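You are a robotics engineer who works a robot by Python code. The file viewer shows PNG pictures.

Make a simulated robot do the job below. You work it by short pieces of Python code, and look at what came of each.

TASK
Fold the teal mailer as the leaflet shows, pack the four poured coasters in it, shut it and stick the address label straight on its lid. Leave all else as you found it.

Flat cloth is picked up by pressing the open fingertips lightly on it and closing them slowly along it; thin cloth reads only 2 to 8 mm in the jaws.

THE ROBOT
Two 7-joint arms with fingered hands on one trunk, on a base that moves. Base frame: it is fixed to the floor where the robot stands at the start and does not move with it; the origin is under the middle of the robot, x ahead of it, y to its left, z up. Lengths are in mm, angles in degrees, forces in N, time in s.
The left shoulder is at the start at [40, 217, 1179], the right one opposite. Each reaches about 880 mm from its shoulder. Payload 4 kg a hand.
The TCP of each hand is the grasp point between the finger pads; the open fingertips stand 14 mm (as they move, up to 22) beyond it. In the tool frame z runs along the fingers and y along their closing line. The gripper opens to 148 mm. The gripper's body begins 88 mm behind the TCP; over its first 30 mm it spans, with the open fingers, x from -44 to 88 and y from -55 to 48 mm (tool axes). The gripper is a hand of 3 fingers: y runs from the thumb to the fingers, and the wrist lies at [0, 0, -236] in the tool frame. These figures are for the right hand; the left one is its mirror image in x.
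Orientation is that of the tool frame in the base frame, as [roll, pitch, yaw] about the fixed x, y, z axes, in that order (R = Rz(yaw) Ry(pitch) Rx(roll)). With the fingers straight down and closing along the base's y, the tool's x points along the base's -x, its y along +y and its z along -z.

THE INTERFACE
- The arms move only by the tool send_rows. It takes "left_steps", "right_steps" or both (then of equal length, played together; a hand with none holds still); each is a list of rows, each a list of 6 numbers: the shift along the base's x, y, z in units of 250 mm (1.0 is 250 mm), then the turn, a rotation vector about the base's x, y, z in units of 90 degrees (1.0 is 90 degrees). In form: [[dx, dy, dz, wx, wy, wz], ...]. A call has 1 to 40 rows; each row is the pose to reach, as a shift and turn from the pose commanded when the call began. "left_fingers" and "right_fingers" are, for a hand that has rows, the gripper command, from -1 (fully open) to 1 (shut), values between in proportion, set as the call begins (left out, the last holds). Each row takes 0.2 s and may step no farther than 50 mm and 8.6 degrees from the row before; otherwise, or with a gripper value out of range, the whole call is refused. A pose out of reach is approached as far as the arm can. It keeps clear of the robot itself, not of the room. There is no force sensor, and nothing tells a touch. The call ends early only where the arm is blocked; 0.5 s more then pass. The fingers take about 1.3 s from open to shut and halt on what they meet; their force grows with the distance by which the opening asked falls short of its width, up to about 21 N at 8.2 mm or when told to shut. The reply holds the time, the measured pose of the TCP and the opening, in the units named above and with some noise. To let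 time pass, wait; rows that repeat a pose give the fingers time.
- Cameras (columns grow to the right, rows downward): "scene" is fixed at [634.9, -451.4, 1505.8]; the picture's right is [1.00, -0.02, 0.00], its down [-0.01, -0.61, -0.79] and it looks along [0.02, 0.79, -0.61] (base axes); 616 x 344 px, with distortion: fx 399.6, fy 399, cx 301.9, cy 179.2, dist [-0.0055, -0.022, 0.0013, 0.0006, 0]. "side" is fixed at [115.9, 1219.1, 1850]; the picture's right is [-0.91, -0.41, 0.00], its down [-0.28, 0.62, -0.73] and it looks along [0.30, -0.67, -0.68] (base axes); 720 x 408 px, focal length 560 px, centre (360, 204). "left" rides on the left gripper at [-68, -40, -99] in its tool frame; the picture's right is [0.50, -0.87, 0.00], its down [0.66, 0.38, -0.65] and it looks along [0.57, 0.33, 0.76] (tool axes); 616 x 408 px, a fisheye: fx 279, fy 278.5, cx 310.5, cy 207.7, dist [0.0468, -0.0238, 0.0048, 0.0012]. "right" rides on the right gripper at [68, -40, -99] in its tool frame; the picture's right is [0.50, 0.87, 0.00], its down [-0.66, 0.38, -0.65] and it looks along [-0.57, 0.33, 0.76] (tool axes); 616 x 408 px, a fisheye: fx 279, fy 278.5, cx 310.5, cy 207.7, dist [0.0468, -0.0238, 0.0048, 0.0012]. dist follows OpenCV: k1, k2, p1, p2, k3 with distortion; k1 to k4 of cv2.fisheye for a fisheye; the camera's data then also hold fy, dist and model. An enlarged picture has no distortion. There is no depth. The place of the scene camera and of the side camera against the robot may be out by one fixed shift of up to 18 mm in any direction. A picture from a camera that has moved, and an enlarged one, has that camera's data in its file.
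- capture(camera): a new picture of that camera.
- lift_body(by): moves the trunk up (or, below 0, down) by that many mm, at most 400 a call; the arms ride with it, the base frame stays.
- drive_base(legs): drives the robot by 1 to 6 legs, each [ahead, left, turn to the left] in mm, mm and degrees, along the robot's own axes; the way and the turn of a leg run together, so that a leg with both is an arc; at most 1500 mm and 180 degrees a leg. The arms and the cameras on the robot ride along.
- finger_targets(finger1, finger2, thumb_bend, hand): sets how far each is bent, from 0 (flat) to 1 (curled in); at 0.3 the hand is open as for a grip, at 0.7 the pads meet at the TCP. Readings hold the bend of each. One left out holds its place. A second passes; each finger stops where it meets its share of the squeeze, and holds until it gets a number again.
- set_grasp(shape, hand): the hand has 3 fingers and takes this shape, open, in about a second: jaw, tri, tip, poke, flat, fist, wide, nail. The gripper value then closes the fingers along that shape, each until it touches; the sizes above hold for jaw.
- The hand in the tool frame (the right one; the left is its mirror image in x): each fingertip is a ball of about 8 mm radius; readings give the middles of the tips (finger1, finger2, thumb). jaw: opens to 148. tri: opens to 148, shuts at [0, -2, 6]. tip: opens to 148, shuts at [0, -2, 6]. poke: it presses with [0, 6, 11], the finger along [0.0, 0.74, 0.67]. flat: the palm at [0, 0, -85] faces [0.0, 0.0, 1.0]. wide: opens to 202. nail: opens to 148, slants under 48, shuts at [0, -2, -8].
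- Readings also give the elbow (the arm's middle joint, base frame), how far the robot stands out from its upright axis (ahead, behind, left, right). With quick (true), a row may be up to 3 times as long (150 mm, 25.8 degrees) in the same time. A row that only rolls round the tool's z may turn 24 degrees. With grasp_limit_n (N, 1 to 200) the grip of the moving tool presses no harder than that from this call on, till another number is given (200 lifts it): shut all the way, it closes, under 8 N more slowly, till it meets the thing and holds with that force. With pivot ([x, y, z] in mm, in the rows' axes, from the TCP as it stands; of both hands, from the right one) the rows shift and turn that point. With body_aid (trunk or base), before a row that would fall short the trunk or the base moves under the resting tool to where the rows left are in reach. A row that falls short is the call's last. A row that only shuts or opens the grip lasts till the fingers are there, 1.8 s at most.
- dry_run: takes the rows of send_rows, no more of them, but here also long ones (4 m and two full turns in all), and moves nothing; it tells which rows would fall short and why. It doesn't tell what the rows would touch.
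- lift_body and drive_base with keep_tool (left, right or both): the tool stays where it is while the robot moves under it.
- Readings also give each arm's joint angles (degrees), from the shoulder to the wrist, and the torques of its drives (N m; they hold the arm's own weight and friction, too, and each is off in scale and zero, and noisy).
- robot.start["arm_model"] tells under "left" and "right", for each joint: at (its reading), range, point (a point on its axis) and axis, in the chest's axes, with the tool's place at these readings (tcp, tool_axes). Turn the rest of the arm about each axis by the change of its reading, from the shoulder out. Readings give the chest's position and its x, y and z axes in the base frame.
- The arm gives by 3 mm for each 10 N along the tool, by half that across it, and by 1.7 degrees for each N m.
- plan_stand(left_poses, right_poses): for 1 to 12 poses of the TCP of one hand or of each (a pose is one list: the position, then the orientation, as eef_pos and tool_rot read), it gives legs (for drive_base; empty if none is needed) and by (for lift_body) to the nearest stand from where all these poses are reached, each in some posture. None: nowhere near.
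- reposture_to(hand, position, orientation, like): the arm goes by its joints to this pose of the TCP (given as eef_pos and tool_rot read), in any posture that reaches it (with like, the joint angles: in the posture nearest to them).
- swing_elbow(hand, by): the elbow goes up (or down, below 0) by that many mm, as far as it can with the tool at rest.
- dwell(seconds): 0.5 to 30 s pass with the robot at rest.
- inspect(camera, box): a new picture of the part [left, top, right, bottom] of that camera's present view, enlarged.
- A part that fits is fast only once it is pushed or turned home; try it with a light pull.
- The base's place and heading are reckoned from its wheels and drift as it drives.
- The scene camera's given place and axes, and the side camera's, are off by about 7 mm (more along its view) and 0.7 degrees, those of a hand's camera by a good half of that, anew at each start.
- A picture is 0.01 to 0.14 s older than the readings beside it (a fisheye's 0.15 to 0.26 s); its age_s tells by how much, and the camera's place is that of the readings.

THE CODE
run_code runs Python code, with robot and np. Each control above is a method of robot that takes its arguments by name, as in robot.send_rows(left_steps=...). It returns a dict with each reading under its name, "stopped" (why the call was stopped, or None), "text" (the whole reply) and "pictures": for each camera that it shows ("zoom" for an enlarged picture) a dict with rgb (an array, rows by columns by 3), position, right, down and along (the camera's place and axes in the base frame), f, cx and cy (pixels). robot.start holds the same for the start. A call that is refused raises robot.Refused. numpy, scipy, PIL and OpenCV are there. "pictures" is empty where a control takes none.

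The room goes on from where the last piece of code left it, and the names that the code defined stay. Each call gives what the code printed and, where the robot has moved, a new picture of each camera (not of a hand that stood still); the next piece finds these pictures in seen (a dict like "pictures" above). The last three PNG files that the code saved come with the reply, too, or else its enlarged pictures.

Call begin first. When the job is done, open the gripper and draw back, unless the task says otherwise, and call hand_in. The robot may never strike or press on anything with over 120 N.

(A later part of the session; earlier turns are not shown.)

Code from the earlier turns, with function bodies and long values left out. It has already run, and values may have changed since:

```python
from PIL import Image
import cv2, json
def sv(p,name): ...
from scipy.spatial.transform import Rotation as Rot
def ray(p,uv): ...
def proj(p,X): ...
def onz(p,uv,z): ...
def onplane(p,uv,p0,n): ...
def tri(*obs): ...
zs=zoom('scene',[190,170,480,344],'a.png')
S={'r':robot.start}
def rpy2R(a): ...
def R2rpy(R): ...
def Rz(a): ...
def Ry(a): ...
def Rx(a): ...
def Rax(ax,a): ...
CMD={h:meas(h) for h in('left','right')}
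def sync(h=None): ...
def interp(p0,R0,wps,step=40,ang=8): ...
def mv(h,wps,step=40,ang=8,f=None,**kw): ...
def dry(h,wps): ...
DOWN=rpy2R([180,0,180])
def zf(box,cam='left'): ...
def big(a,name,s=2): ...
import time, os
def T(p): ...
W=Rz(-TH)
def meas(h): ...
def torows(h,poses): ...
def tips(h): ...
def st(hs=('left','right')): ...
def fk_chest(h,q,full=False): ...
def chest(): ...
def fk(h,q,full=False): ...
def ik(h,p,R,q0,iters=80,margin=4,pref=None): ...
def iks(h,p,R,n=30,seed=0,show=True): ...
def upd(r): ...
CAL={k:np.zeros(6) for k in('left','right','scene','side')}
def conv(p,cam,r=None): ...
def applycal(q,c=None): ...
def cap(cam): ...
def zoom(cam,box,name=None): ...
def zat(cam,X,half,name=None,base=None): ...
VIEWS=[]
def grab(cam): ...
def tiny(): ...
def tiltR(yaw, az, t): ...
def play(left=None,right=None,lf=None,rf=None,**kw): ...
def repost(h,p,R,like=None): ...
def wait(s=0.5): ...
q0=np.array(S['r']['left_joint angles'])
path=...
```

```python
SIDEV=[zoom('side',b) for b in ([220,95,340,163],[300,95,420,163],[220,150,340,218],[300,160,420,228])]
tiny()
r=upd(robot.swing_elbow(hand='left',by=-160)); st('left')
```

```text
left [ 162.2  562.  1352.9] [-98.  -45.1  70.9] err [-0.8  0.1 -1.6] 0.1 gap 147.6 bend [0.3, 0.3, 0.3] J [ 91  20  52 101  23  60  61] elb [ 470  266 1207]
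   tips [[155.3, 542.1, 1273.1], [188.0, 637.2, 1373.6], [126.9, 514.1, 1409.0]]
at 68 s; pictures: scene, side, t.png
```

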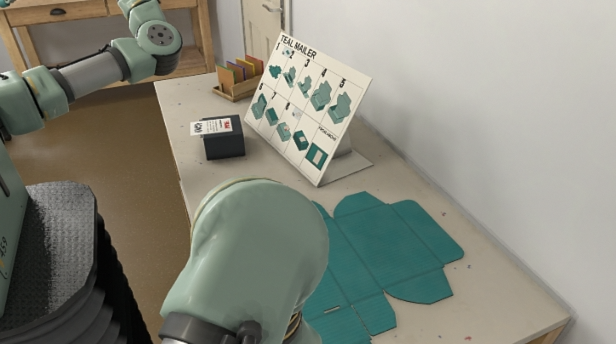

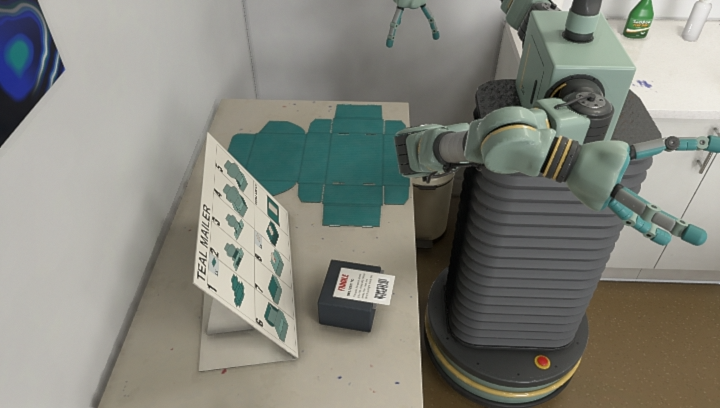

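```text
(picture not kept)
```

```python
def jpath(h,qs,dq=5):
    q0=np.array(S['r'][h+'_joint angles'],float); out=[]
    for q1 in qs:
        q1=np.array(q1,float); n=int(np.ceil(np.abs(q1-q0).max()/dq))
        for i in range(1,n+1): out.append(fk(h,q0+(q1-q0)*i/n))
        q0=q1
    return interp(*CMD[h],out,45,8.3)
sync('left')
for q in path[3:]:
    play(left=jpath('left',[q])); print(np.round(S['r']['left_joint angles']),q,W@np.array(S['r']['left_elbow']))
    if not S['ok']: break
    dz=fk('left',q,True)[2][3][2]-S['r']['left_elbow'][2]
    if abs(dz)>25:
        upd(robot.swing_elbow(hand='left',by=float(dz))); print('  swing',dz,np.round(S['r']['left_joint angles']))
st('left')
```

```text
[75. 26. 24. 96. 32. 18. 67.] [70, 35, 15, 95, 55, 30, 45] [ 453.4  296.1 1118.4]
[ 68.  45. -23.  96.  48.  -4.  79.] [65, 40, -15, 95, 85, -10, 40] [ 391.4  372.2 1102.8]
[ 136.   42. -137.  101.   41.   26.   90.] [80, 45, -50, 100, 115, -50, 30] [ 348.7  355.5 1369.5]
NOTE: left hand out of reach, approached as far as the arm can: row 1
  swing -216.85321533790398 [108.  51. -92. 101. -50.  24. 169.]
[ 128.   46. -114.  109.  145.  -60.    4.] [100, 47, -75, 108, 135, -85, 25] [ 357.4  363.7 1337. ]
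  swing -102.80199166274747 [100.  47. -74. 109. 135. -85.  26.]
[ 113.   47.  -93.  113.  149. -118.   27.] [115, 47, -97, 113, 147, -114, 24] [ 383.7  370.1 1281.4]
left [ 524.3  125.5 1086.7] [179.3  -0.5  10.1] err [1.5 2.3 1.7] 0.4 gap 147.6 bend [0.3, 0.3, 0.3] J [ 113   47  -93  113  149 -118   27] elb [ 384  370 1281]
   tips [[461.2, 72.5, 1080.8], [601.3, 97.2, 1081.8], [509.8, 205.6, 1079.3]]
at 93 s; pictures: scene, left, side
```

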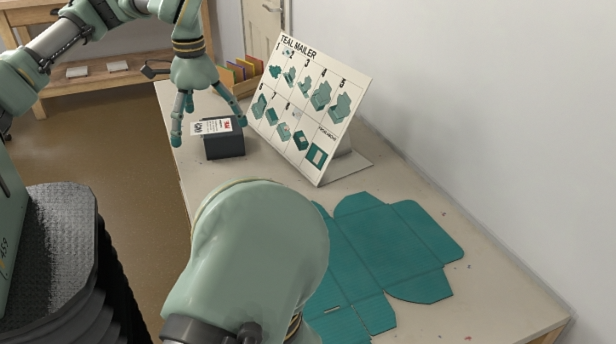

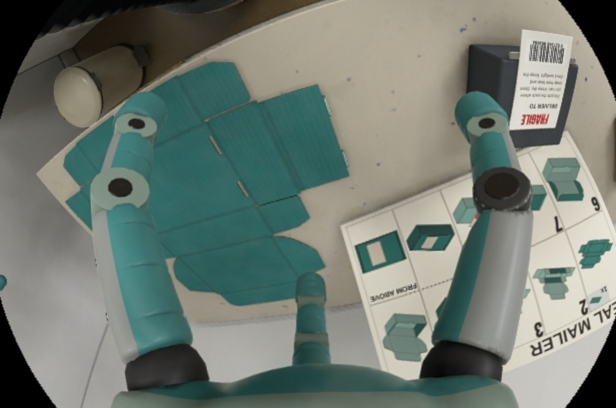

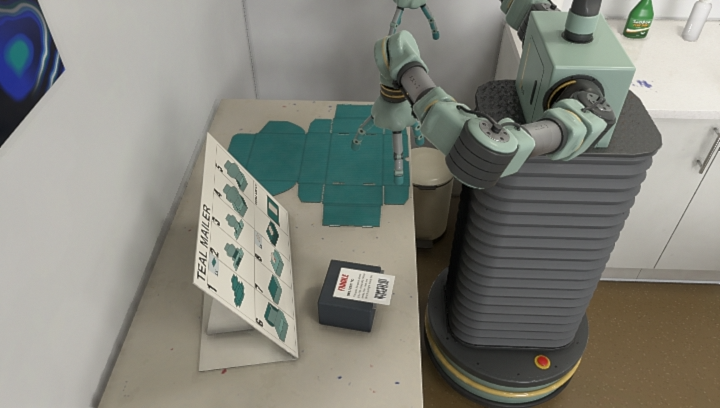

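```python
wait(); grab('left')
for p,R in [((520,-60,1040),tiltR(-150,0,0)),((620,-80,1020),tiltR(-165,-15,15)),((640,10,1040),tiltR(-205,-55,5)),((560,-130,1000),tiltR(-170,-20,25)),((600,20,980),tiltR(-225,-75,25)),((580,-180,1040),tiltR(-115,35,5)),((540,60,1060),tiltR(-200,-50,0))]:
    r=mv('left',(p,R)); wait(1); st('left')
    if not S['ok']: break
    grab('left')
tiny()
```

```text
left [ 519.9  -60.4 1043.6] [-179.9    0.2   30.2] err [-0.1 -0.4  3.6] 0.3 gap 147.6 bend [0.3, 0.3, 0.3] J [ 111   20  -98  107  140 -101   57] elb [ 465  215 1301]
   tips [[478.7, -131.7, 1038.0], [601.8, -60.5, 1037.3], [478.6, 9.9, 1037.3]]
left [ 620.4  -79.8 1020.5] [172.8 -13.   15.9] err [0.4 0.2 0.5] 0.4 gap 147.6 bend [0.3, 0.3, 0.3] J [ 101   18  -92   98  118 -102   38] elb [ 486  205 1244]
   tips [[565.0, -138.7, 1003.8], [698.4, -101.0, 1035.7], [601.8, -1.9, 1004.3]]
left [ 640.5   10.3 1041.9] [177.5  -4.  -24.8] err [0.5 0.3 1.9] 0.3 gap 147.6 bend [0.3, 0.3, 0.3] J [  98   26  -84   87  135 -117  -13] elb [ 471  254 1226]
   tips [[558.8, 2.6, 1032.9], [687.5, -57.2, 1042.7], [674.9, 83.8, 1032.0]]
left [ 559.7 -128.9 1000.8] [167.  -21.1  12.4] err [-0.3  1.1  0.8] 0.4 gap 147.6 bend [0.3, 0.3, 0.3] J [  98   15  -92  116  103 -101   55] elb [ 492  185 1228]
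   tips [[502.2, -183.7, 978.4], [631.9, -155.6, 1029.5], [551.3, -50.9, 977.8]]
left [600.2  20.1 982.2] [166.8 -21.6 -42.4] err [0.2 0.1 2.2] 0.2 gap 147.6 bend [0.3, 0.3, 0.3] J [ 80  42 -72 107 118 -94 -44] elb [ 418  348 1135]
   tips [[522.4, 35.4, 959.4], [619.8, -54.1, 1011.6], [659.3, 71.7, 959.0]]
left [ 579.9 -179.8 1041.7] [177.5  -4.2  64.8] err [-0.1  0.2  1.7] 0.3 gap 147.6 bend [0.3, 0.3, 0.3] J [ 113   -3 -105   78  141  -98   82] elb [ 469   74 1315]
   tips [[587.0, -261.5, 1032.5], [647.7, -133.3, 1042.7], [506.7, -144.9, 1031.8]]
left [ 541.4   60.9 1061.3] [180.    0.1 -20. ] err [1.4 0.9 1.3] 0.1 gap 147.6 bend [0.3, 0.3, 0.3] J [ 104   37  -86  109  146 -121    6] elb [ 439  319 1252]
   tips [[460.3, 46.8, 1055.6], [593.8, -2.1, 1055.2], [569.0, 137.6, 1054.9]]
at 114 s; pictures: scene, left, side, t.png
```

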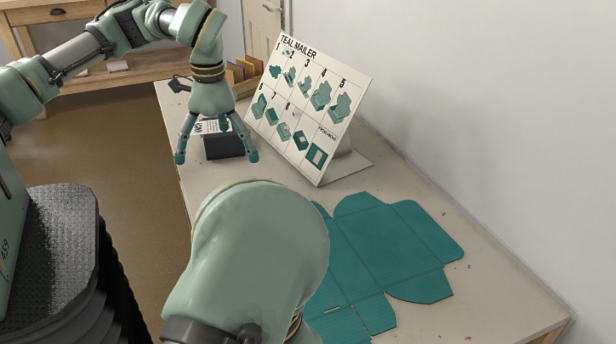

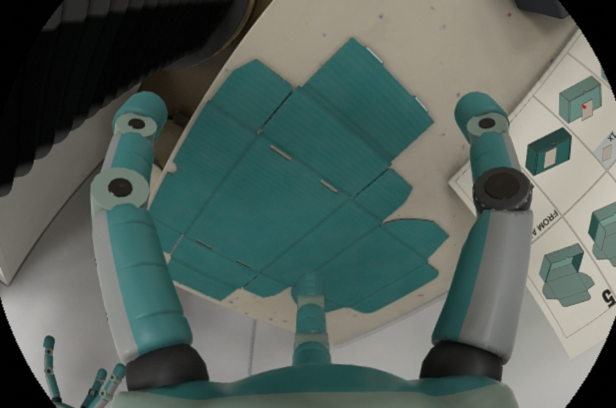

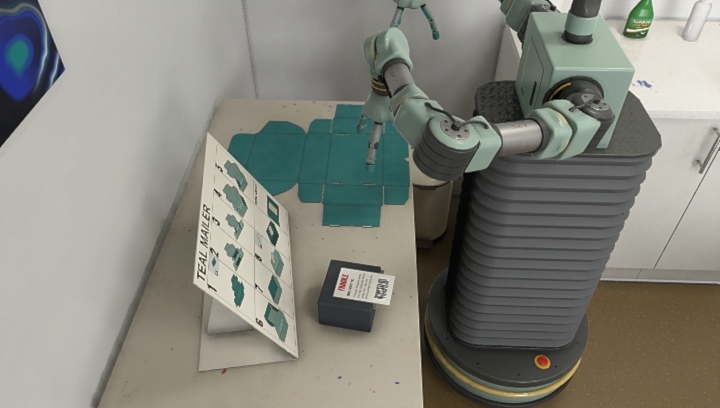

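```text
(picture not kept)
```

```python
def warp(p,O,A,B,nu,nv):
    # image rows along A, cols along B, from origin O
    i,j=np.mgrid[0:nu,0:nv]
    X=np.array(O,float)+i.reshape(-1,1)*np.array(A,float)+j.reshape(-1,1)*np.array(B,float)
    uv=proj(p,X).astype(np.float32); front=(X-p['position'])@p['along']>0
    uv[~front]=-100
    H,Wd=p['rgb'].shape[:2]
    m=((uv[:,0]>0)&(uv[:,0]<Wd-1)&(uv[:,1]>0)&(uv[:,1]<H-1)).reshape(nu,nv)
    im=cv2.remap(np.ascontiguousarray(p['rgb']),uv[:,0].reshape(nu,nv),uv[:,1].reshape(nu,nv),cv2.INTER_CUBIC)
    return im,m
def top(L,z,u0,u1,v0,v1,s=1.0):
    out=None
    if isinstance(L,dict): L=[L]
    for p in L:
        im,m=warp(p,(u1,v1,z),(-s,0,0),(0,-s,0),int((u1-u0)/s),int((v1-v0)/s))
        if out is None: out=im.copy()
        out[m]=im[m]
    return out
def grid(im,u1,v1,s,g=50):
    im=im.copy(); H,Wd=im.shape[:2]
    for u in np.arange(np.floor(u1/g)*g,u1-H*s,-g):
        y=int(round((u1-u)/s)); im[y,::4]=(255,255,0); cv2.putText(im,str(int(u)),(2,y-2),0,0.4,(255,0,0),1)
    for v in np.arange(np.floor(v1/g)*g,v1-Wd*s,-g):
        x=int(round((v1-v)/s)); im[::4,min(x,Wd-1)]=(255,255,0); cv2.putText(im,str(int(v)),(x+2,12),0,0.4,(255,0,0),1)
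    return im
print(len(VIEWS),[L[0]['cam'][0] for L in VIEWS])
im=top(VIEWS[9],863,430,1000,-470,150,0.6); Image.fromarray(grid(im,1000,150,0.6)).save('a.png')
im=top(VIEWS[2],863,430,1000,-470,150,0.6); Image.fromarray(grid(im,1000,150,0.6)).save('b.png')
```

```text
15 ['r', 'r', 'r', 'r', 'r', 'r', 'r', 'l', 'l', 'l', 'l', 'l', 'l', 'l', 'l']
at 114 s; pictures: a.png, b.png
```

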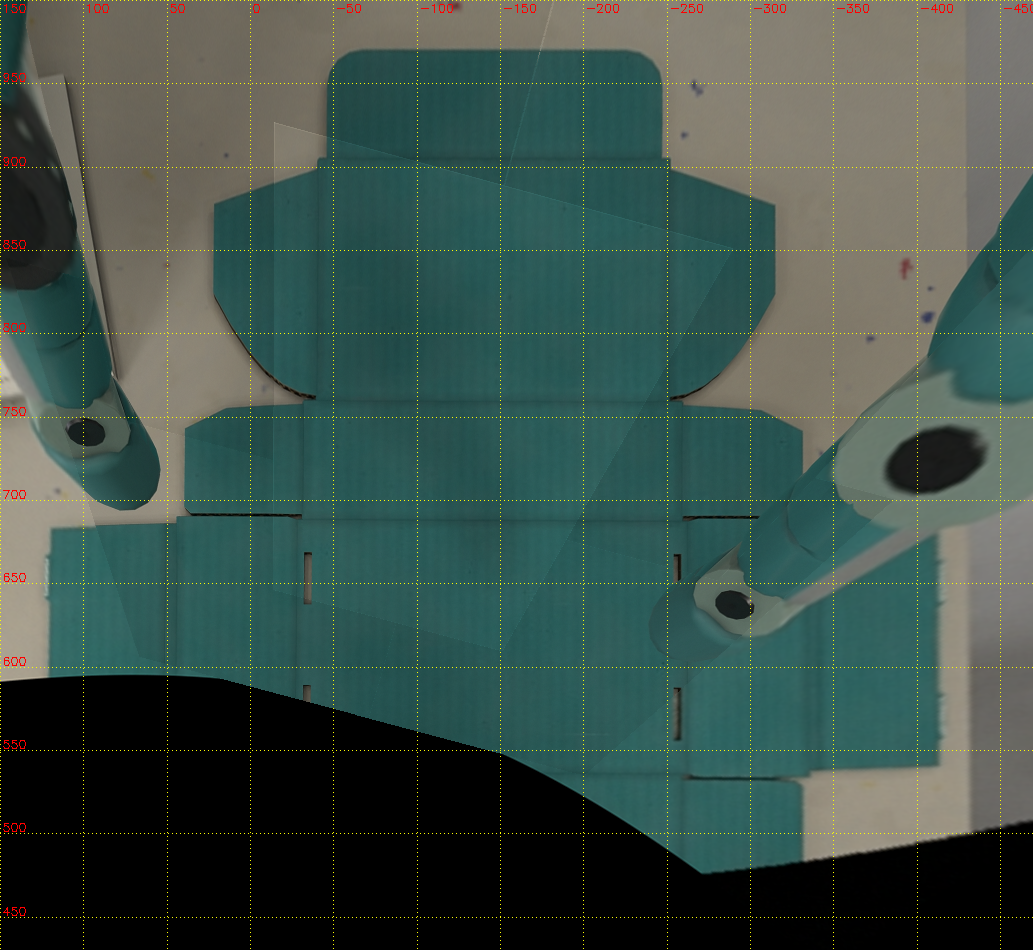

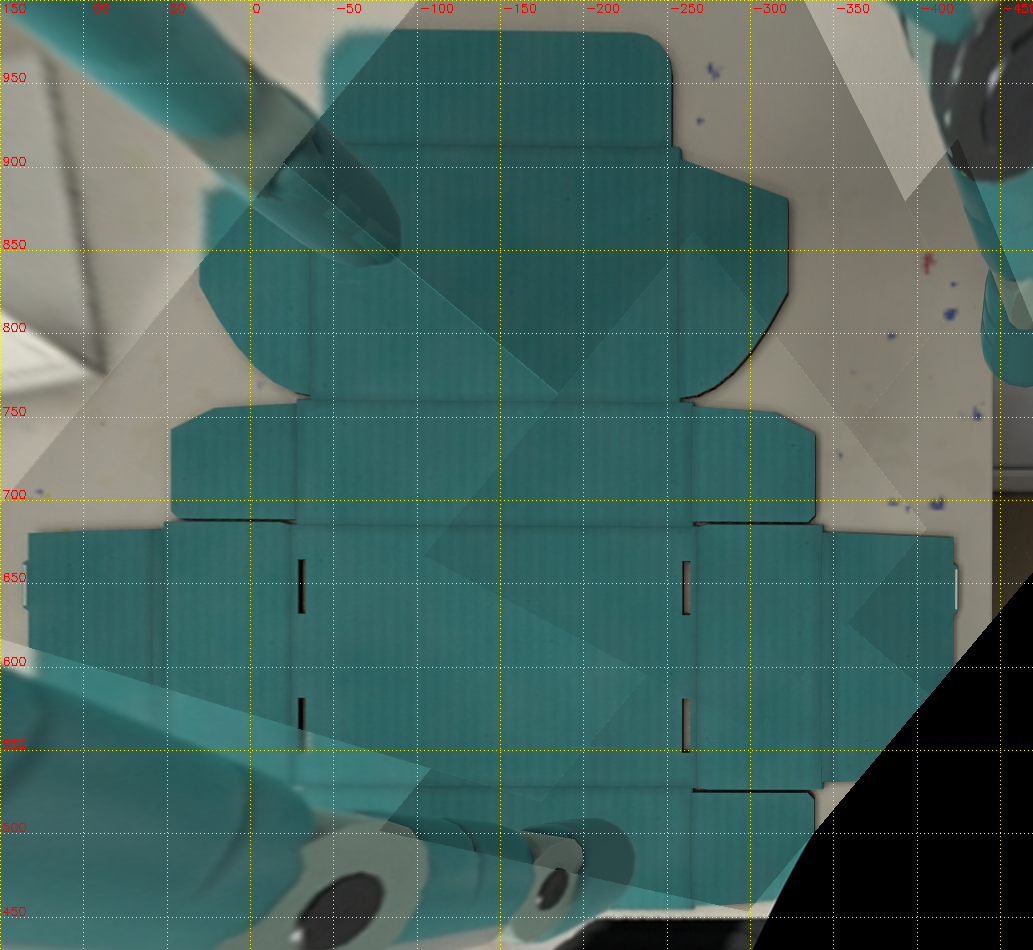

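```python
from scipy.optimize import least_squares
def teal(im):
    a=im.astype(np.float32); t=(a[...,1]-a[...,0])/(a[...,1]+a[...,0]+20); return np.clip((t-0.05)/0.2,0,1)
ALLV=list(VIEWS)+[SIDEV]
sc=[]
for z_ in (zs,):
    sc.append(conv({k:v for k,v in z_.items()},'scene'))
sc+= [conv(dict(robot.start['pictures']['scene']),'scene')]
ALLV.append(sc)
FE=np.array([(650,-33),(570,-33),(650,-258),(570,-258),(745,38),(745,-332),(682,126),(680,-417),(535,126),(535,-417),(880,-318),(882,25),(908,-253),(908,-40),(470,-146),(480,40),(480,-332),(762,-35),(762,-258),(690,42),(688,-337),(532,42),(532,-337),(968,-240),(968,-52)],float)
FE=np.c_[FE,np.full(len(FE),863.)]
def bestimg(L,X,half):
    best=None
    for p in L:
        uv=proj(p,X+np.array([[half,half,0],[half,-half,0],[-half,-half,0],[-half,half,0]])); H,Wd=p['rgb'].shape[:2]
        if (X-p['position'])@p['along']>0 and (uv>1).all() and (uv[:,0]<Wd-2).all() and (uv[:,1]<H-2).all():
            a=abs(cv2.contourArea(uv.astype(np.float32)))
            if best is None or a>best[0]: best=(a,p)
    return best
def patch(p,X,half,s=0.4):
    n=int(2*half/s)+1; im,m=warp(p,X+np.array([-half,-half,0]),(s,0,0),(0,s,0),n,n); return teal(im)
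def match(FE,search,ht=20):
    obs=[]
    for k,X in enumerate(FE):
        C=[]
        for vi,L in enumerate(ALLV):
            b=bestimg(L,X,ht+search*0.5)
            if b: C.append((b[0],vi,b[1],patch(b[1],X,ht+search)))
        if len(C)<3: continue
        m=int(search/0.4); res=[]
        for a,vi,p,P in sorted(C,key=lambda c:-c[0])[:8]:
            Tm=P[m:-m,m:-m]
            if Tm.std()<0.08: continue
            o=[]
            for a2,vj,p2,P2 in C:
                R_=cv2.matchTemplate(P2,Tm,cv2.TM_CCOEFF_NORMED); _,mx,_,(x,y)=cv2.minMaxLoc(R_)
                if mx>(0.8 if k<4 else 0.95) and 0<x<R_.shape[1]-1 and 0<y<R_.shape[0]-1:
                    dx=0.5*(R_[y,x-1]-R_[y,x+1])/(R_[y,x-1]-2*mx+R_[y,x+1]); dy=0.5*(R_[y-1,x]-R_[y+1,x])/(R_[y-1,x]-2*mx+R_[y+1,x])
                    Y=X+np.array([(y+dy-m)*0.4,(x+dx-m)*0.4,0]); o.append((k,vj,p2,proj(p2,Y)[0]))
            res.append(o)
        if res:
            o=max(res,key=len)
            if len(o)>=3: obs+=o
    return obs
cams=['left','right','scene','side']
def ba(obs,FE):
    nv=len(ALLV); pre=[]
    for k,vi,p,uv in obs:
        q=applycal(dict(p),np.zeros(6)); o,d=ray(q,uv); pre.append((k,vi,cams.index(p['cam']),o,d,p['Rt']))
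    K=np.array([a[0] for a in pre]);V=np.array([a[1] for a in pre]);Cc=np.array([a[2] for a in pre]);O=np.array([a[3] for a in pre]);D=np.array([a[4] for a in pre]);RT=np.array([a[5] for a in pre])
    def f(x,raw=False):
        c=x[:24].reshape(4,6); vv=x[24:24+6*nv].reshape(nv,6); z=x[24+6*nv]; X=x[25+6*nv:].reshape(-1,3)
        o=O+np.einsum('nij,nj->ni',RT,c[Cc,:3])+vv[V,:3]
        d=Rot.from_rotvec(np.radians(np.einsum('nij,nj->ni',RT,c[Cc,3:])+vv[V,3:])).apply(D)
        e=np.cross(X[K]-o,d)
        if raw: return np.linalg.norm(e,axis=1)
        e=e/0.3; e=e/np.sqrt(np.sqrt(1+(e**2).sum(1,keepdims=True)/2))
        sg=np.array([[3,3,3,.4,.4,.4]]*2+[[12,12,12,.7,.7,.7]]*2)
        return np.r_[e.ravel(),(c/sg).ravel(),(vv/np.array([.5,.5,.5,.1,.1,.1])).ravel(),(X[:,2]-z)/0.7,((X-FE)/50).ravel()]
    x0=np.r_[np.concatenate([CAL[c] for c in cams]),np.zeros(6*nv),FE[:,2].mean(),FE.ravel()]
    s=least_squares(f,x0,max_nfev=25); x=s.x
    for i,c in enumerate(cams): CAL[c]=x[6*i:6*i+6]
    for L in ALLV:
        for p in L: applycal(p)
    e=f(x,True); print('n',len(e),'median',np.median(e).round(2),'90%',np.percentile(e,90).round(2),'z',x[24+6*nv].round(2))
    print('per view n',np.bincount(V,minlength=nv))
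    return x[25+6*nv:].reshape(-1,3),x[24:24+6*nv].reshape(nv,6)
t0=time.time()
obs=match(FE,20); FE,vv=ba(obs,FE)
obs=match(FE,6,16); FE,vv=ba(obs,FE)
np.set_printoptions(precision=2)
print(CAL); print(FE[:,2]); print(np.abs(vv).max(0)); print(time.time()-t0)
np.set_printoptions(precision=1)
```

```text
n 285 median 0.32 90% 1.37 z 862.3
per view n [20 14 17 17 15 14 19 17 16 16 15 17 17 12 20 19 20]
n 287 median 0.23 90% 1.27 z 862.88
per view n [20 14 16 17 15 14 17 17 18 17 16 17 19 12 19 19 20]
{'left': array([-1.63,  0.13, -1.61,  0.07,  0.4 ,  0.07]), 'right': array([-8.71,  7.2 ,  4.23,  0.27,  0.3 ,  0.21]), 'scene': array([ 7.27, 14.48, -2.79,  0.01, -0.12,  0.06]), 'side': array([  3.57,   1.02, -14.91,  -0.12,   0.04,  -0.44])}
[863.23 862.94 863.36 863.4  862.81 863.05 862.69 862.83 862.88 862.6  862.91 862.64 862.33 862.31 863.62 863.23 862.91 862.79 862.78 862.95 862.9
 862.83 862.64 862.87 862.45]
[1.62 0.84 0.46 0.23 0.17 0.18]
21.367204904556274
at 114 s; pictures: none, as the robot has not moved
```

```python
def mark(p,X,name=None,col=(255,0,0),r=3,im=None,s=1):
    im=np.ascontiguousarray(p['rgb']).copy() if im is None else im
    for u,v in proj(p,X): cv2.circle(im,(int(round(u*s)),int(round(v*s))),r,col,1)
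    if name: Image.fromarray(im).save(name)
    return im
def ballmask(p,X,rad,im,col=(255,0,0)):
    d=X-p['position']; d/=np.linalg.norm(d); a=np.cross(d,[0.3,0.5,0.8]); a/=np.linalg.norm(a); b=np.cross(d,a)
    t=np.linspace(0,2*np.pi,40)[:,None]; uv=proj(p,X+rad*(np.cos(t)*a+np.sin(t)*b))
    cv2.polylines(im,[np.round(uv).astype(np.int32)],True,col,1); return im
ims=[]
for h in('left','right'):
    p=cap(h); im=p['rgb'].copy()
    for X in tips(h): ballmask(p,X,8,im)
    ims.append(im)
Image.fromarray(np.hstack(ims)).save('a.png')
st_=[]
for L in VIEWS:
    out=np.full((1140,1180,3),np.nan,np.float32)
    for p in L[1:]:
        im,m=warp(p,(1000,150,863),(-.5,0,0),(0,-.5,0),1140,1180); out[m]=im[m]
    st_.append(out/np.nanmedian(out[600:900,450:750,1])*110)
import warnings; warnings.simplefilter('ignore')
med=np.nan_to_num(np.nanmedian(np.array(st_),0)).clip(0,255).astype(np.uint8); del st_
Image.fromarray(grid(med,1000,150,0.5)).save('b.png')
```

```text
at 114 s; pictures: a.png, b.png
```

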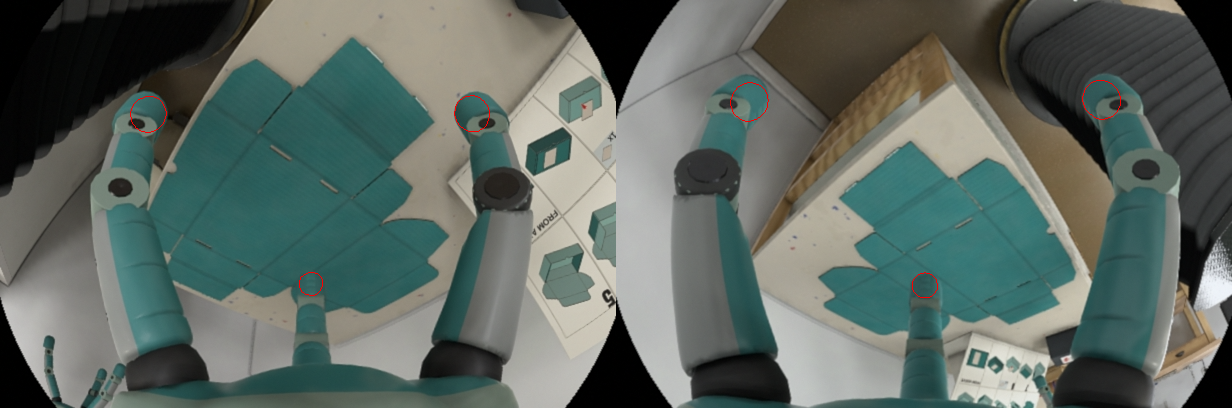

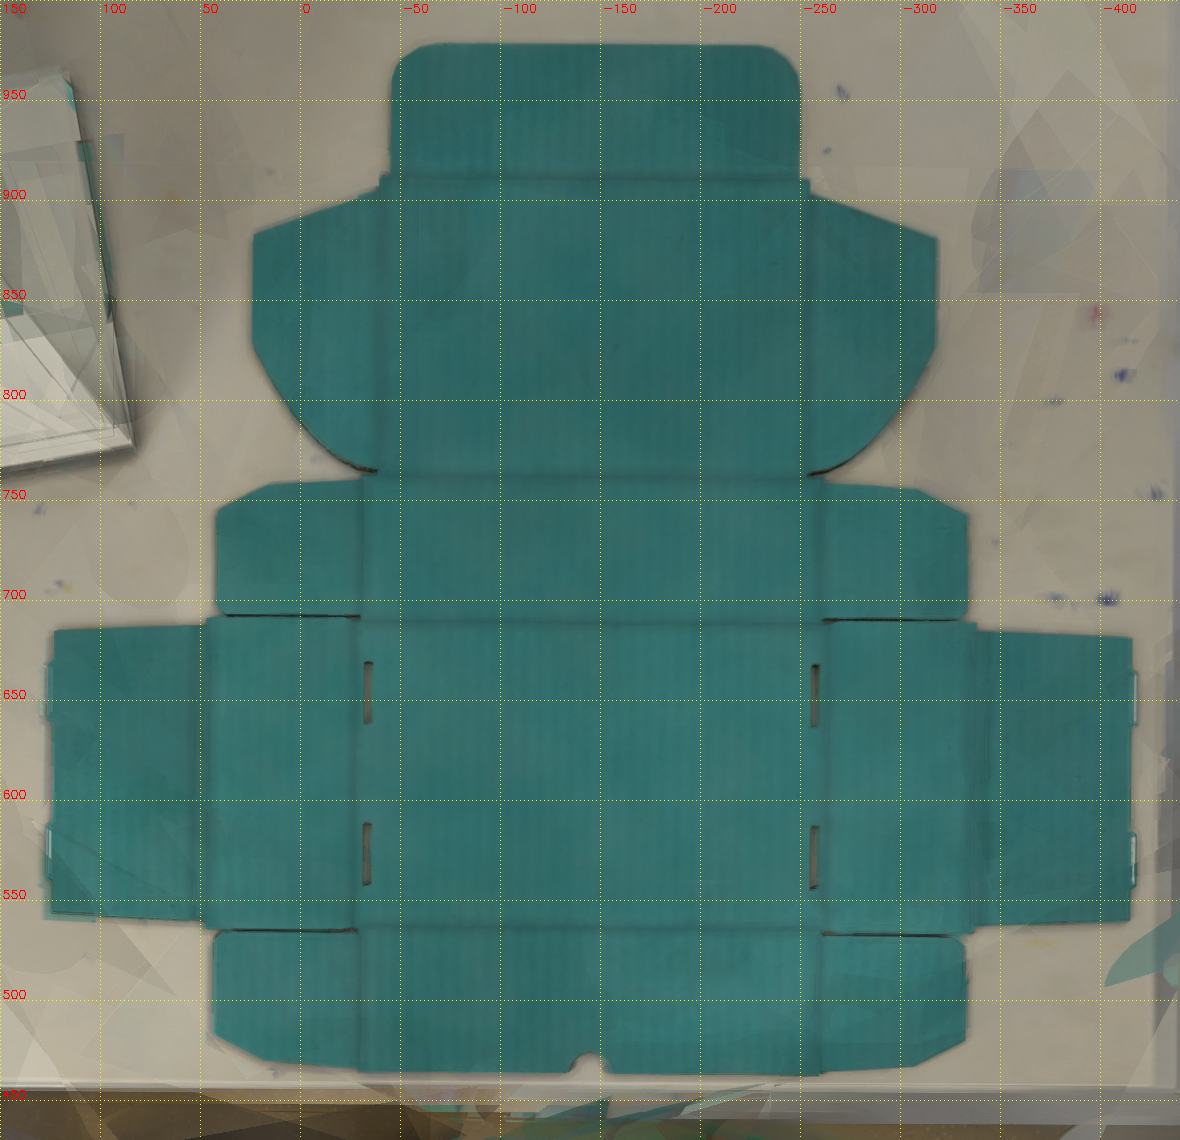

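```python
mv('left',((540,130,1100),tiltR(-200,-60,25)))
mv('right',((600,-190,1060),Rz(90)@DOWN)); st()
for s in ['poke','flat','fist','nail']:
    upd(robot.set_grasp(shape=s,hand='right')); r=wait(1.5); print(s,r['right_bend'],r['right_fingertips'],r['right_finger_gap'])
    if s=='poke': zat('left',meas('right')[0]+[0,0,70],70,'a.png')
    if s=='flat': zat('left',meas('right')[0]+[0,0,70],70,'b.png')
for f in (0,0.4,0.6,0.8,1):
    r=play(right=[CMD['right']],rf=f); r=wait(1); print(f,r['right_bend'],r['right_fingertips'],r['right_finger_gap'])
    if f==0.6: zat('left',meas('right')[0]+[0,0,20],35,'c.png')
```

```text
left [ 542.2  131.5 1099.8] [163.2 -18.5 -17.3] err [ 2.2  1.5 -0.2] 0.4 gap 147.6 bend [0.3, 0.3, 0.3] J [  90   60  -62  118  138 -109  -13] elb [ 341  422 1193]
   tips [[463.5, 113.2, 1083.1], [592.2, 72.8, 1128.1], [573.6, 201.6, 1071.6]]
right [ 599.1 -186.4 1059.5] [179.9   0.  -90. ] err [-0.9  3.6 -0.5] 0.1 gap 147.9 bend [0.3, 0.3, 0.23] J [ 103   24  -88   92 -119  120   27] elb [ 463 -432 1260]
   tips [[557.6, -258.0, 1054.2], [558.4, -115.6, 1053.2], [680.8, -186.4, 1053.5]]
poke [0.78, 0.78, 0.91] [[16.2, 10.1, -32.2], [-16.3, 10.0, -31.9], [-1.0, -0.1, 5.7]] 0.1
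flat [0.61, 0.61, 0.77] [[12.8, 12.3, 15.5], [-14.6, 7.8, 14.6], [0.3, 34.0, -11.0]] 141.9
fist [0.87, 0.98, 1.0] [[-17.0, -9.6, -19.0], [14.5, -21.4, -39.5], [0.0, 35.9, -38.7]] 0.0
nail [0.3, 0.3, 0.31] [[71.0, 40.5, 6.1], [-70.3, 40.5, 5.2], [0.2, -81.4, 6.6]] 146.7
0 [0.5, 0.5, 0.5] [[37.9, 21.7, 6.5], [-39.3, 22.6, 5.5], [-0.4, -45.4, 6.0]] 73.1
0.4 [0.62, 0.62, 0.51] [[26.3, 14.8, -7.7], [-25.7, 14.1, -7.5], [0.3, -31.3, -7.4]] 46.3
0.6 [0.67, 0.67, 0.55] [[18.8, 11.1, -8.3], [-20.2, 10.4, -8.6], [-0.5, -22.2, -7.6]] 28.6
0.8 [0.71, 0.71, 0.6] [[13.4, 7.9, -7.7], [-12.8, 6.7, -8.9], [-0.3, -15.6, -7.5]] 14.1
1 [0.75, 0.75, 0.65] [[6.0, 3.9, -7.8], [-4.7, 4.4, -8.0], [0.2, -4.6, -8.0]] 0.0
at 142 s; pictures: scene, right, left, side, a.png, b.png, c.png
```

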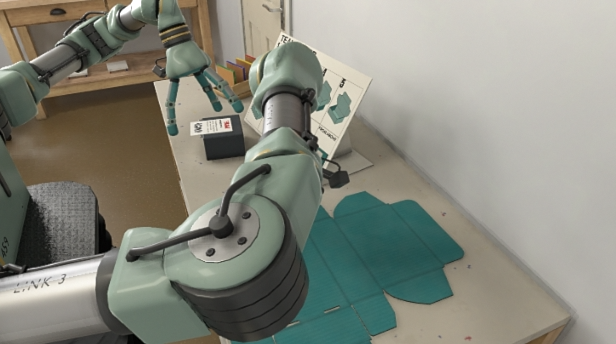

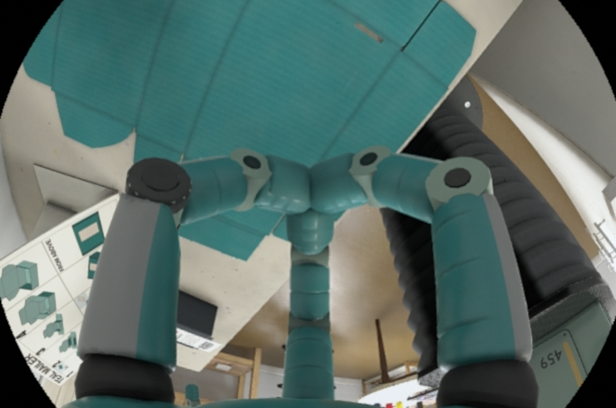

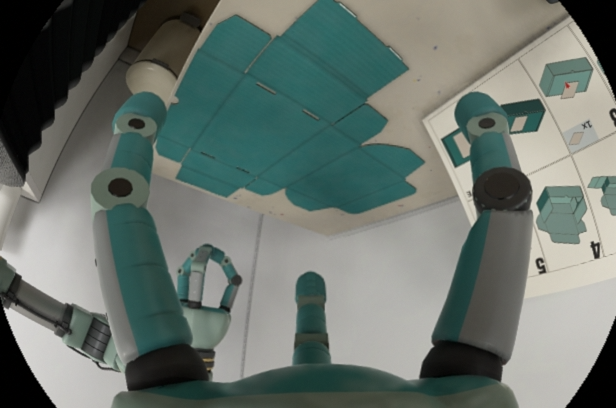

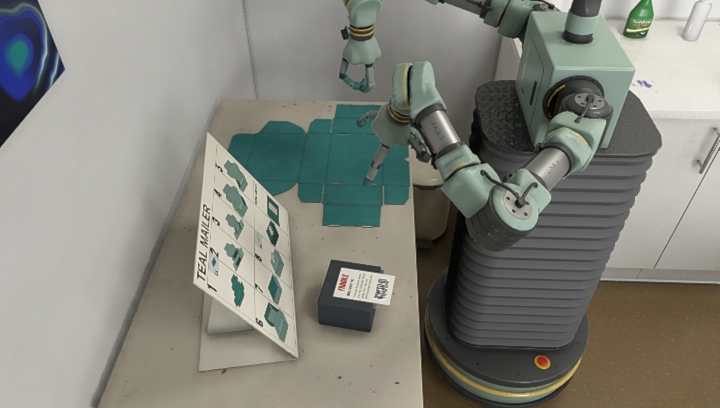

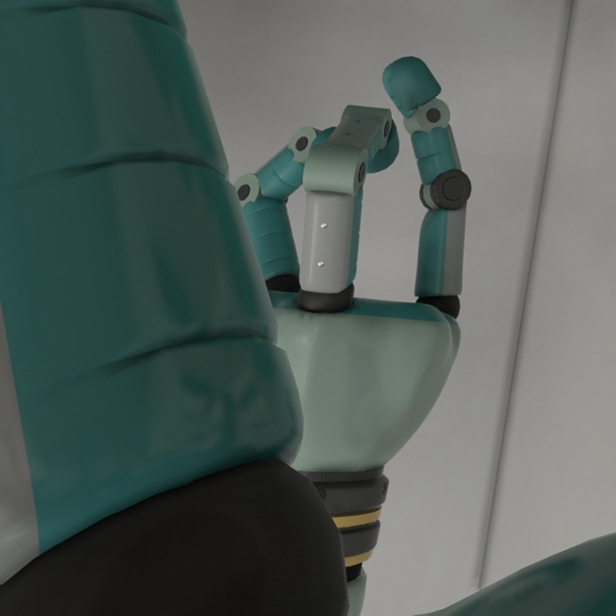

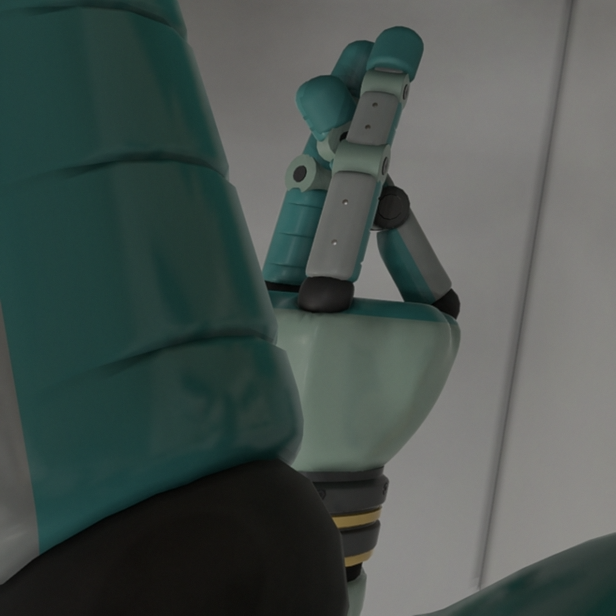

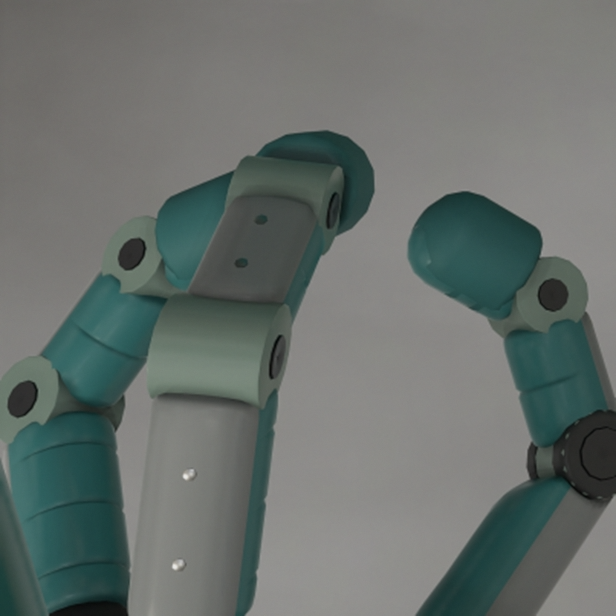

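```python
CAMT={'left':(np.array([-68,-40,-99.])+CAL['left'][:3],np.array([[.5,-.866,0],[.66,.38,-.65],[.563,.325,.76]])),
      'right':(np.array([68,-40,-99.])+CAL['right'][:3],np.array([[.5,.866,0],[-.66,.38,-.65],[-.563,.325,.76]]))}
def frame(a,b):
    a=np.array(a,float); a/=np.linalg.norm(a); b=np.array(b,float); b=b-a*(a@b); b/=np.linalg.norm(b); return np.array([a,b,np.cross(a,b)]).T
def lookpose(h,C,X,toolz=(0,0,-1),off=12):
    c,A=CAMT[h]; a=np.radians(off); d=A[2]*np.cos(a)-A[1]*np.sin(a)
    R=frame(np.array(X,float)-C,toolz)@frame(d,[0,0,1]).T
    return np.array(C,float)-R@c,R
upd(robot.set_grasp(shape='jaw',hand='right')); wait(1)
P,R=lookpose('left',np.array([620,130,1110.]),[620,-186,1100]); print(P,R2rpy(R),R[:,2])
mv('left',(P,R)); wait(); st()
def sideview(name=None):
    p,R=meas('right'); z=zat('left',p+R@[0,-20,-45],75)
    im,m=warp(z,p+R@[0,-120,-130],R@[0,0,.5],R@[0,.5,0],320,380)
    for k in range(-120,71,20): im[::4,int((k+120)*2)%380]=(255,255,0) if k else (255,0,0)
    for k in range(-120,30,20): im[int((k+130)*2),::4]=(255,255,0) if k else (255,0,0)
    return im
ims=[]
for f in (-1,0,0.5,1):
    r=play(right=[CMD['right']],rf=f); r=wait(1); print(f,r['right_bend'],r['right_fingertips'],r['right_finger_gap']); ims.append(sideview())
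upd(robot.set_grasp(shape='poke',hand='right')); r=wait(2); print(r['right_bend'],r['right_fingertips']); ims.append(sideview())
upd(robot.set_grasp(shape='nail',hand='right')); r=wait(1); play(right=[CMD['right']],rf=0.45); r=wait(1); print(r['right_bend'],r['right_fingertips']); ims.append(sideview())
Image.fromarray(np.vstack([np.hstack(ims[:3]),np.hstack(ims[3:])])).save('a.png')
```

```text
[ 620.3    2.6 1128.4] [139.5 -48.4 -41.2] [-0.  -0.9 -0.5]
left [ 619.8    3.8 1131.1] [139.3 -48.3 -41. ] err [-0.5  1.1  2.7] 0.1 gap 147.6 bend [0.3, 0.3, 0.3] J [ 70  39 -41  92 143 -96 -70] elb [ 420  336 1103]
   tips [[548.5, 19.6, 1092.7], [619.7, -42.7, 1198.9], [690.2, 19.0, 1092.3]]
right [ 600.3 -189.9 1058.1] [179.9   0.  -90. ] err [ 0.3  0.1 -1.9] 0.1 gap 147.9 bend [0.3, 0.3, 0.3] J [ 103   24  -88   92 -119  120   27] elb [ 462 -432 1258]
   tips [[559.1, -261.5, 1052.6], [559.8, -119.2, 1052.6], [682.0, -189.6, 1052.8]]
-1 [0.3, 0.3, 0.3] [[71.6, 41.2, 5.6], [-70.7, 40.5, 5.6], [-0.3, -81.7, 5.2]] 147.9
0 [0.5, 0.5, 0.5] [[39.0, 22.1, 6.2], [-38.9, 22.0, 5.9], [0.3, -44.7, 6.2]] 73.3
0.5 [0.6, 0.6, 0.6] [[22.5, 13.7, 5.8], [-23.1, 14.0, 6.0], [-0.1, -26.3, 6.1]] 37.2
1 [0.7, 0.7, 0.7] [[5.1, 4.5, 6.4], [-4.7, 4.0, 5.5], [0.0, -4.4, 6.2]] 0.0
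[0.78, 0.78, 0.9] [[16.7, 8.8, -32.0], [-16.0, 10.0, -32.2], [0.7, 0.0, 6.1]]
[0.63, 0.63, 0.52] [[23.5, 12.7, -8.3], [-24.2, 13.8, -7.6], [0.1, -28.6, -7.9]]
at 166 s; pictures: scene, right, left, side, a.png
```

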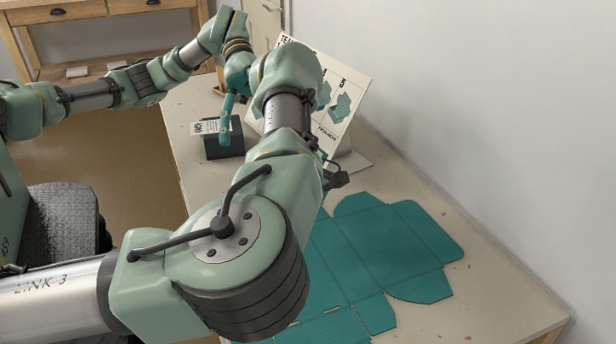

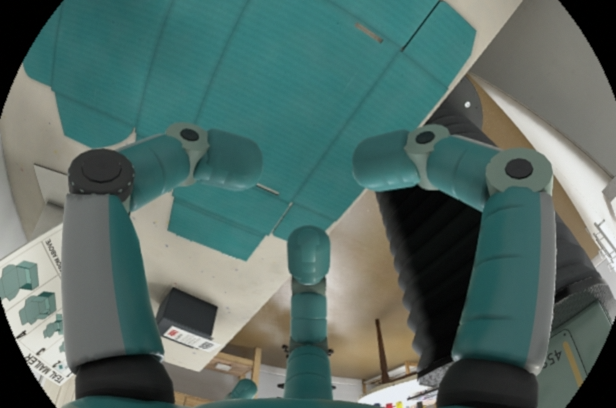

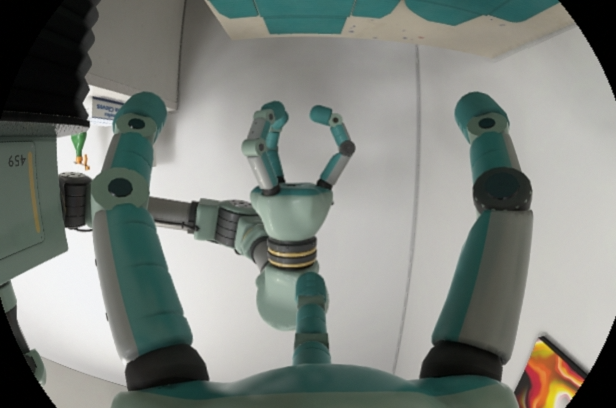

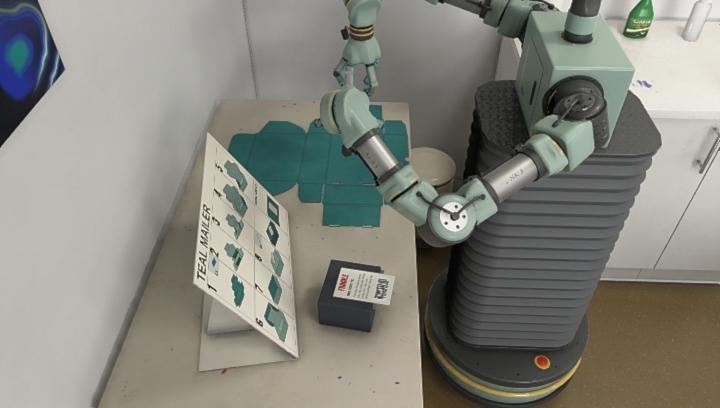

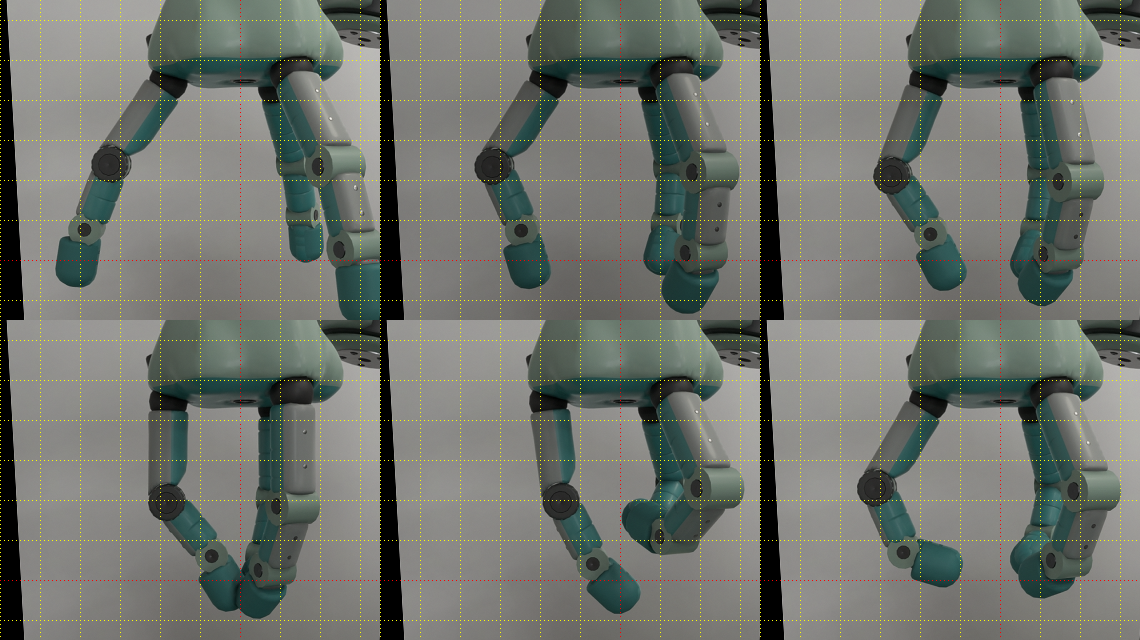

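```python
upd(robot.set_grasp(shape='jaw',hand='right'))
mv('right',((520,-400,1040),Rz(40)@DOWN))
RL=Rz(-180)@DOWN
mv('left',[((612,-100,1000),RL),((612,-145,900),RL)],f=0); wait(1); st()
def tq(h): return np.array(S['r'][h+'_joint torques'])
def probe(h,d,n,show=True):
    p,R=CMD[h]; d=np.array(d,float)
    for i in range(n):
        p=p+d; play(**{h:[(p,R)]})
        if show: print(p,'err',meas(h)[0]-p,'tips z',tips(h)[:,2],'tq',tq(h)[:4],S['r'][h+'_finger_gap'])
mv('left',((612,-145,884),RL),step=8)
probe('left',(0,0,-1.5),7)
```

```text
left [ 612.7 -145.2  902.8] [180.    0.1   0. ] err [ 0.7 -0.2  2.8] 0.1 gap 73.6 bend [0.5, 0.5, 0.5] J [  88    4  -94   76  121 -102   15] elb [ 498  113 1165]
   tips [[574.1, -166.8, 896.3], [652.2, -167.4, 896.6], [612.6, -100.2, 897.1]]
right [ 520.  -401.1 1038.1] [ 179.6   -0.1 -139.8] err [ 0.  -1.1 -1.9] 0.5 gap 147.9 bend [0.3, 0.3, 0.3] J [ 100   58  -85  113 -123  126   61] elb [ 334 -606 1222]
   tips [[438.9, -415.4, 1032.0], [548.0, -324.0, 1032.4], [572.7, -463.5, 1030.7]]
[ 612.  -145.   882.5] err [1.2 0.2 2.9] tips z [878.9 879.2 879.7] tq [18.7 -1.1  6.4  1.3] 73.6
[ 612. -145.  881.] err [0.1 1.5 2.3] tips z [876.8 877.1 877.6] tq [18.7 -0.1  6.3  1.1] 73.6
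[ 612.  -145.   879.5] err [0.7 1.6 0.9] tips z [873.9 874.2 874.7] tq [18.8 -0.2  6.   1.5] 73.6
[ 612. -145.  878.] err [0.4 0.5 2.1] tips z [873.5 874.  874.4] tq [18.5 -0.5  6.2  1.5] 73.6
[ 612.  -145.   876.5] err [ 1.  -0.2  2.3] tips z [872.2 872.7 873.1] tq [18.1 -0.6  6.   1.5] 73.5
[ 612. -145.  875.] err [ 0.8 -0.   3.6] tips z [873.  872.6 872.7] tq [16.6 -0.   5.2  1.6] 73.7
[ 612.  -145.   873.5] err [ 0.6 -2.   4.4] tips z [872.  871.1 872. ] tq [16.  -1.3  4.4  1.1] 73.5
at 179 s; pictures: scene, right, left, side
```

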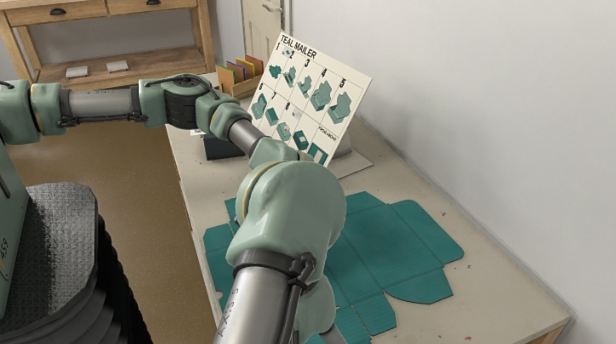

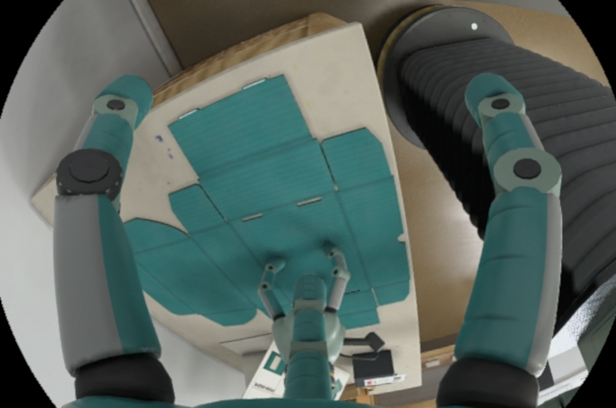

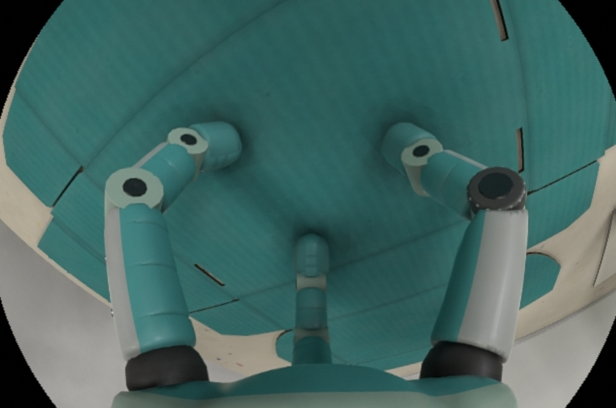

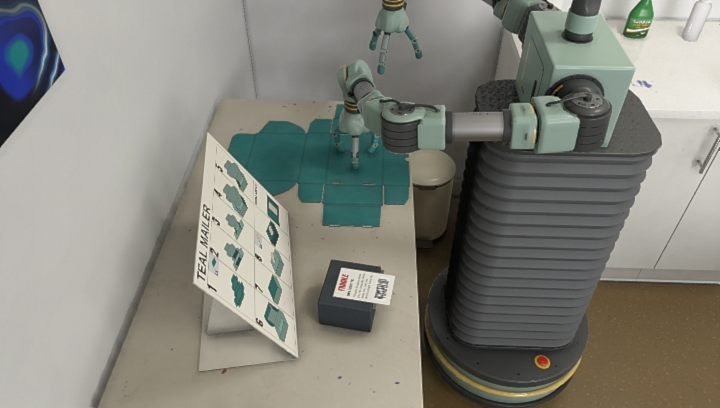

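```python
mv('left',((612-55,-145,873.5),RL),step=5); wait(); st('left'); print(tq('left'))
pr=cap('right'); ps=zoom('side',[220,90,430,240])
Image.fromarray(np.hstack([grid(top(pr,863,380,1000,-470,150,1),1000,150,1),grid(top(ps,863,380,1000,-470,150,1),1000,150,1)])).save('a.png')
```

```text
left [ 558.8 -146.3  877.9] [179.6   0.    0.1] err [ 1.8 -1.3  4.4] 0.4 gap 73.4 bend [0.5, 0.5, 0.5] J [  86    6  -96   89  116 -100   25] elb [ 498  128 1151]
   tips [[519.8, -168.3, 872.3], [597.2, -168.6, 871.9], [558.7, -101.3, 871.9]]
[15.2 -0.1  4.3  2.1  0.1  0.   0. ]
at 182 s; pictures: scene, left, side, a.png
```

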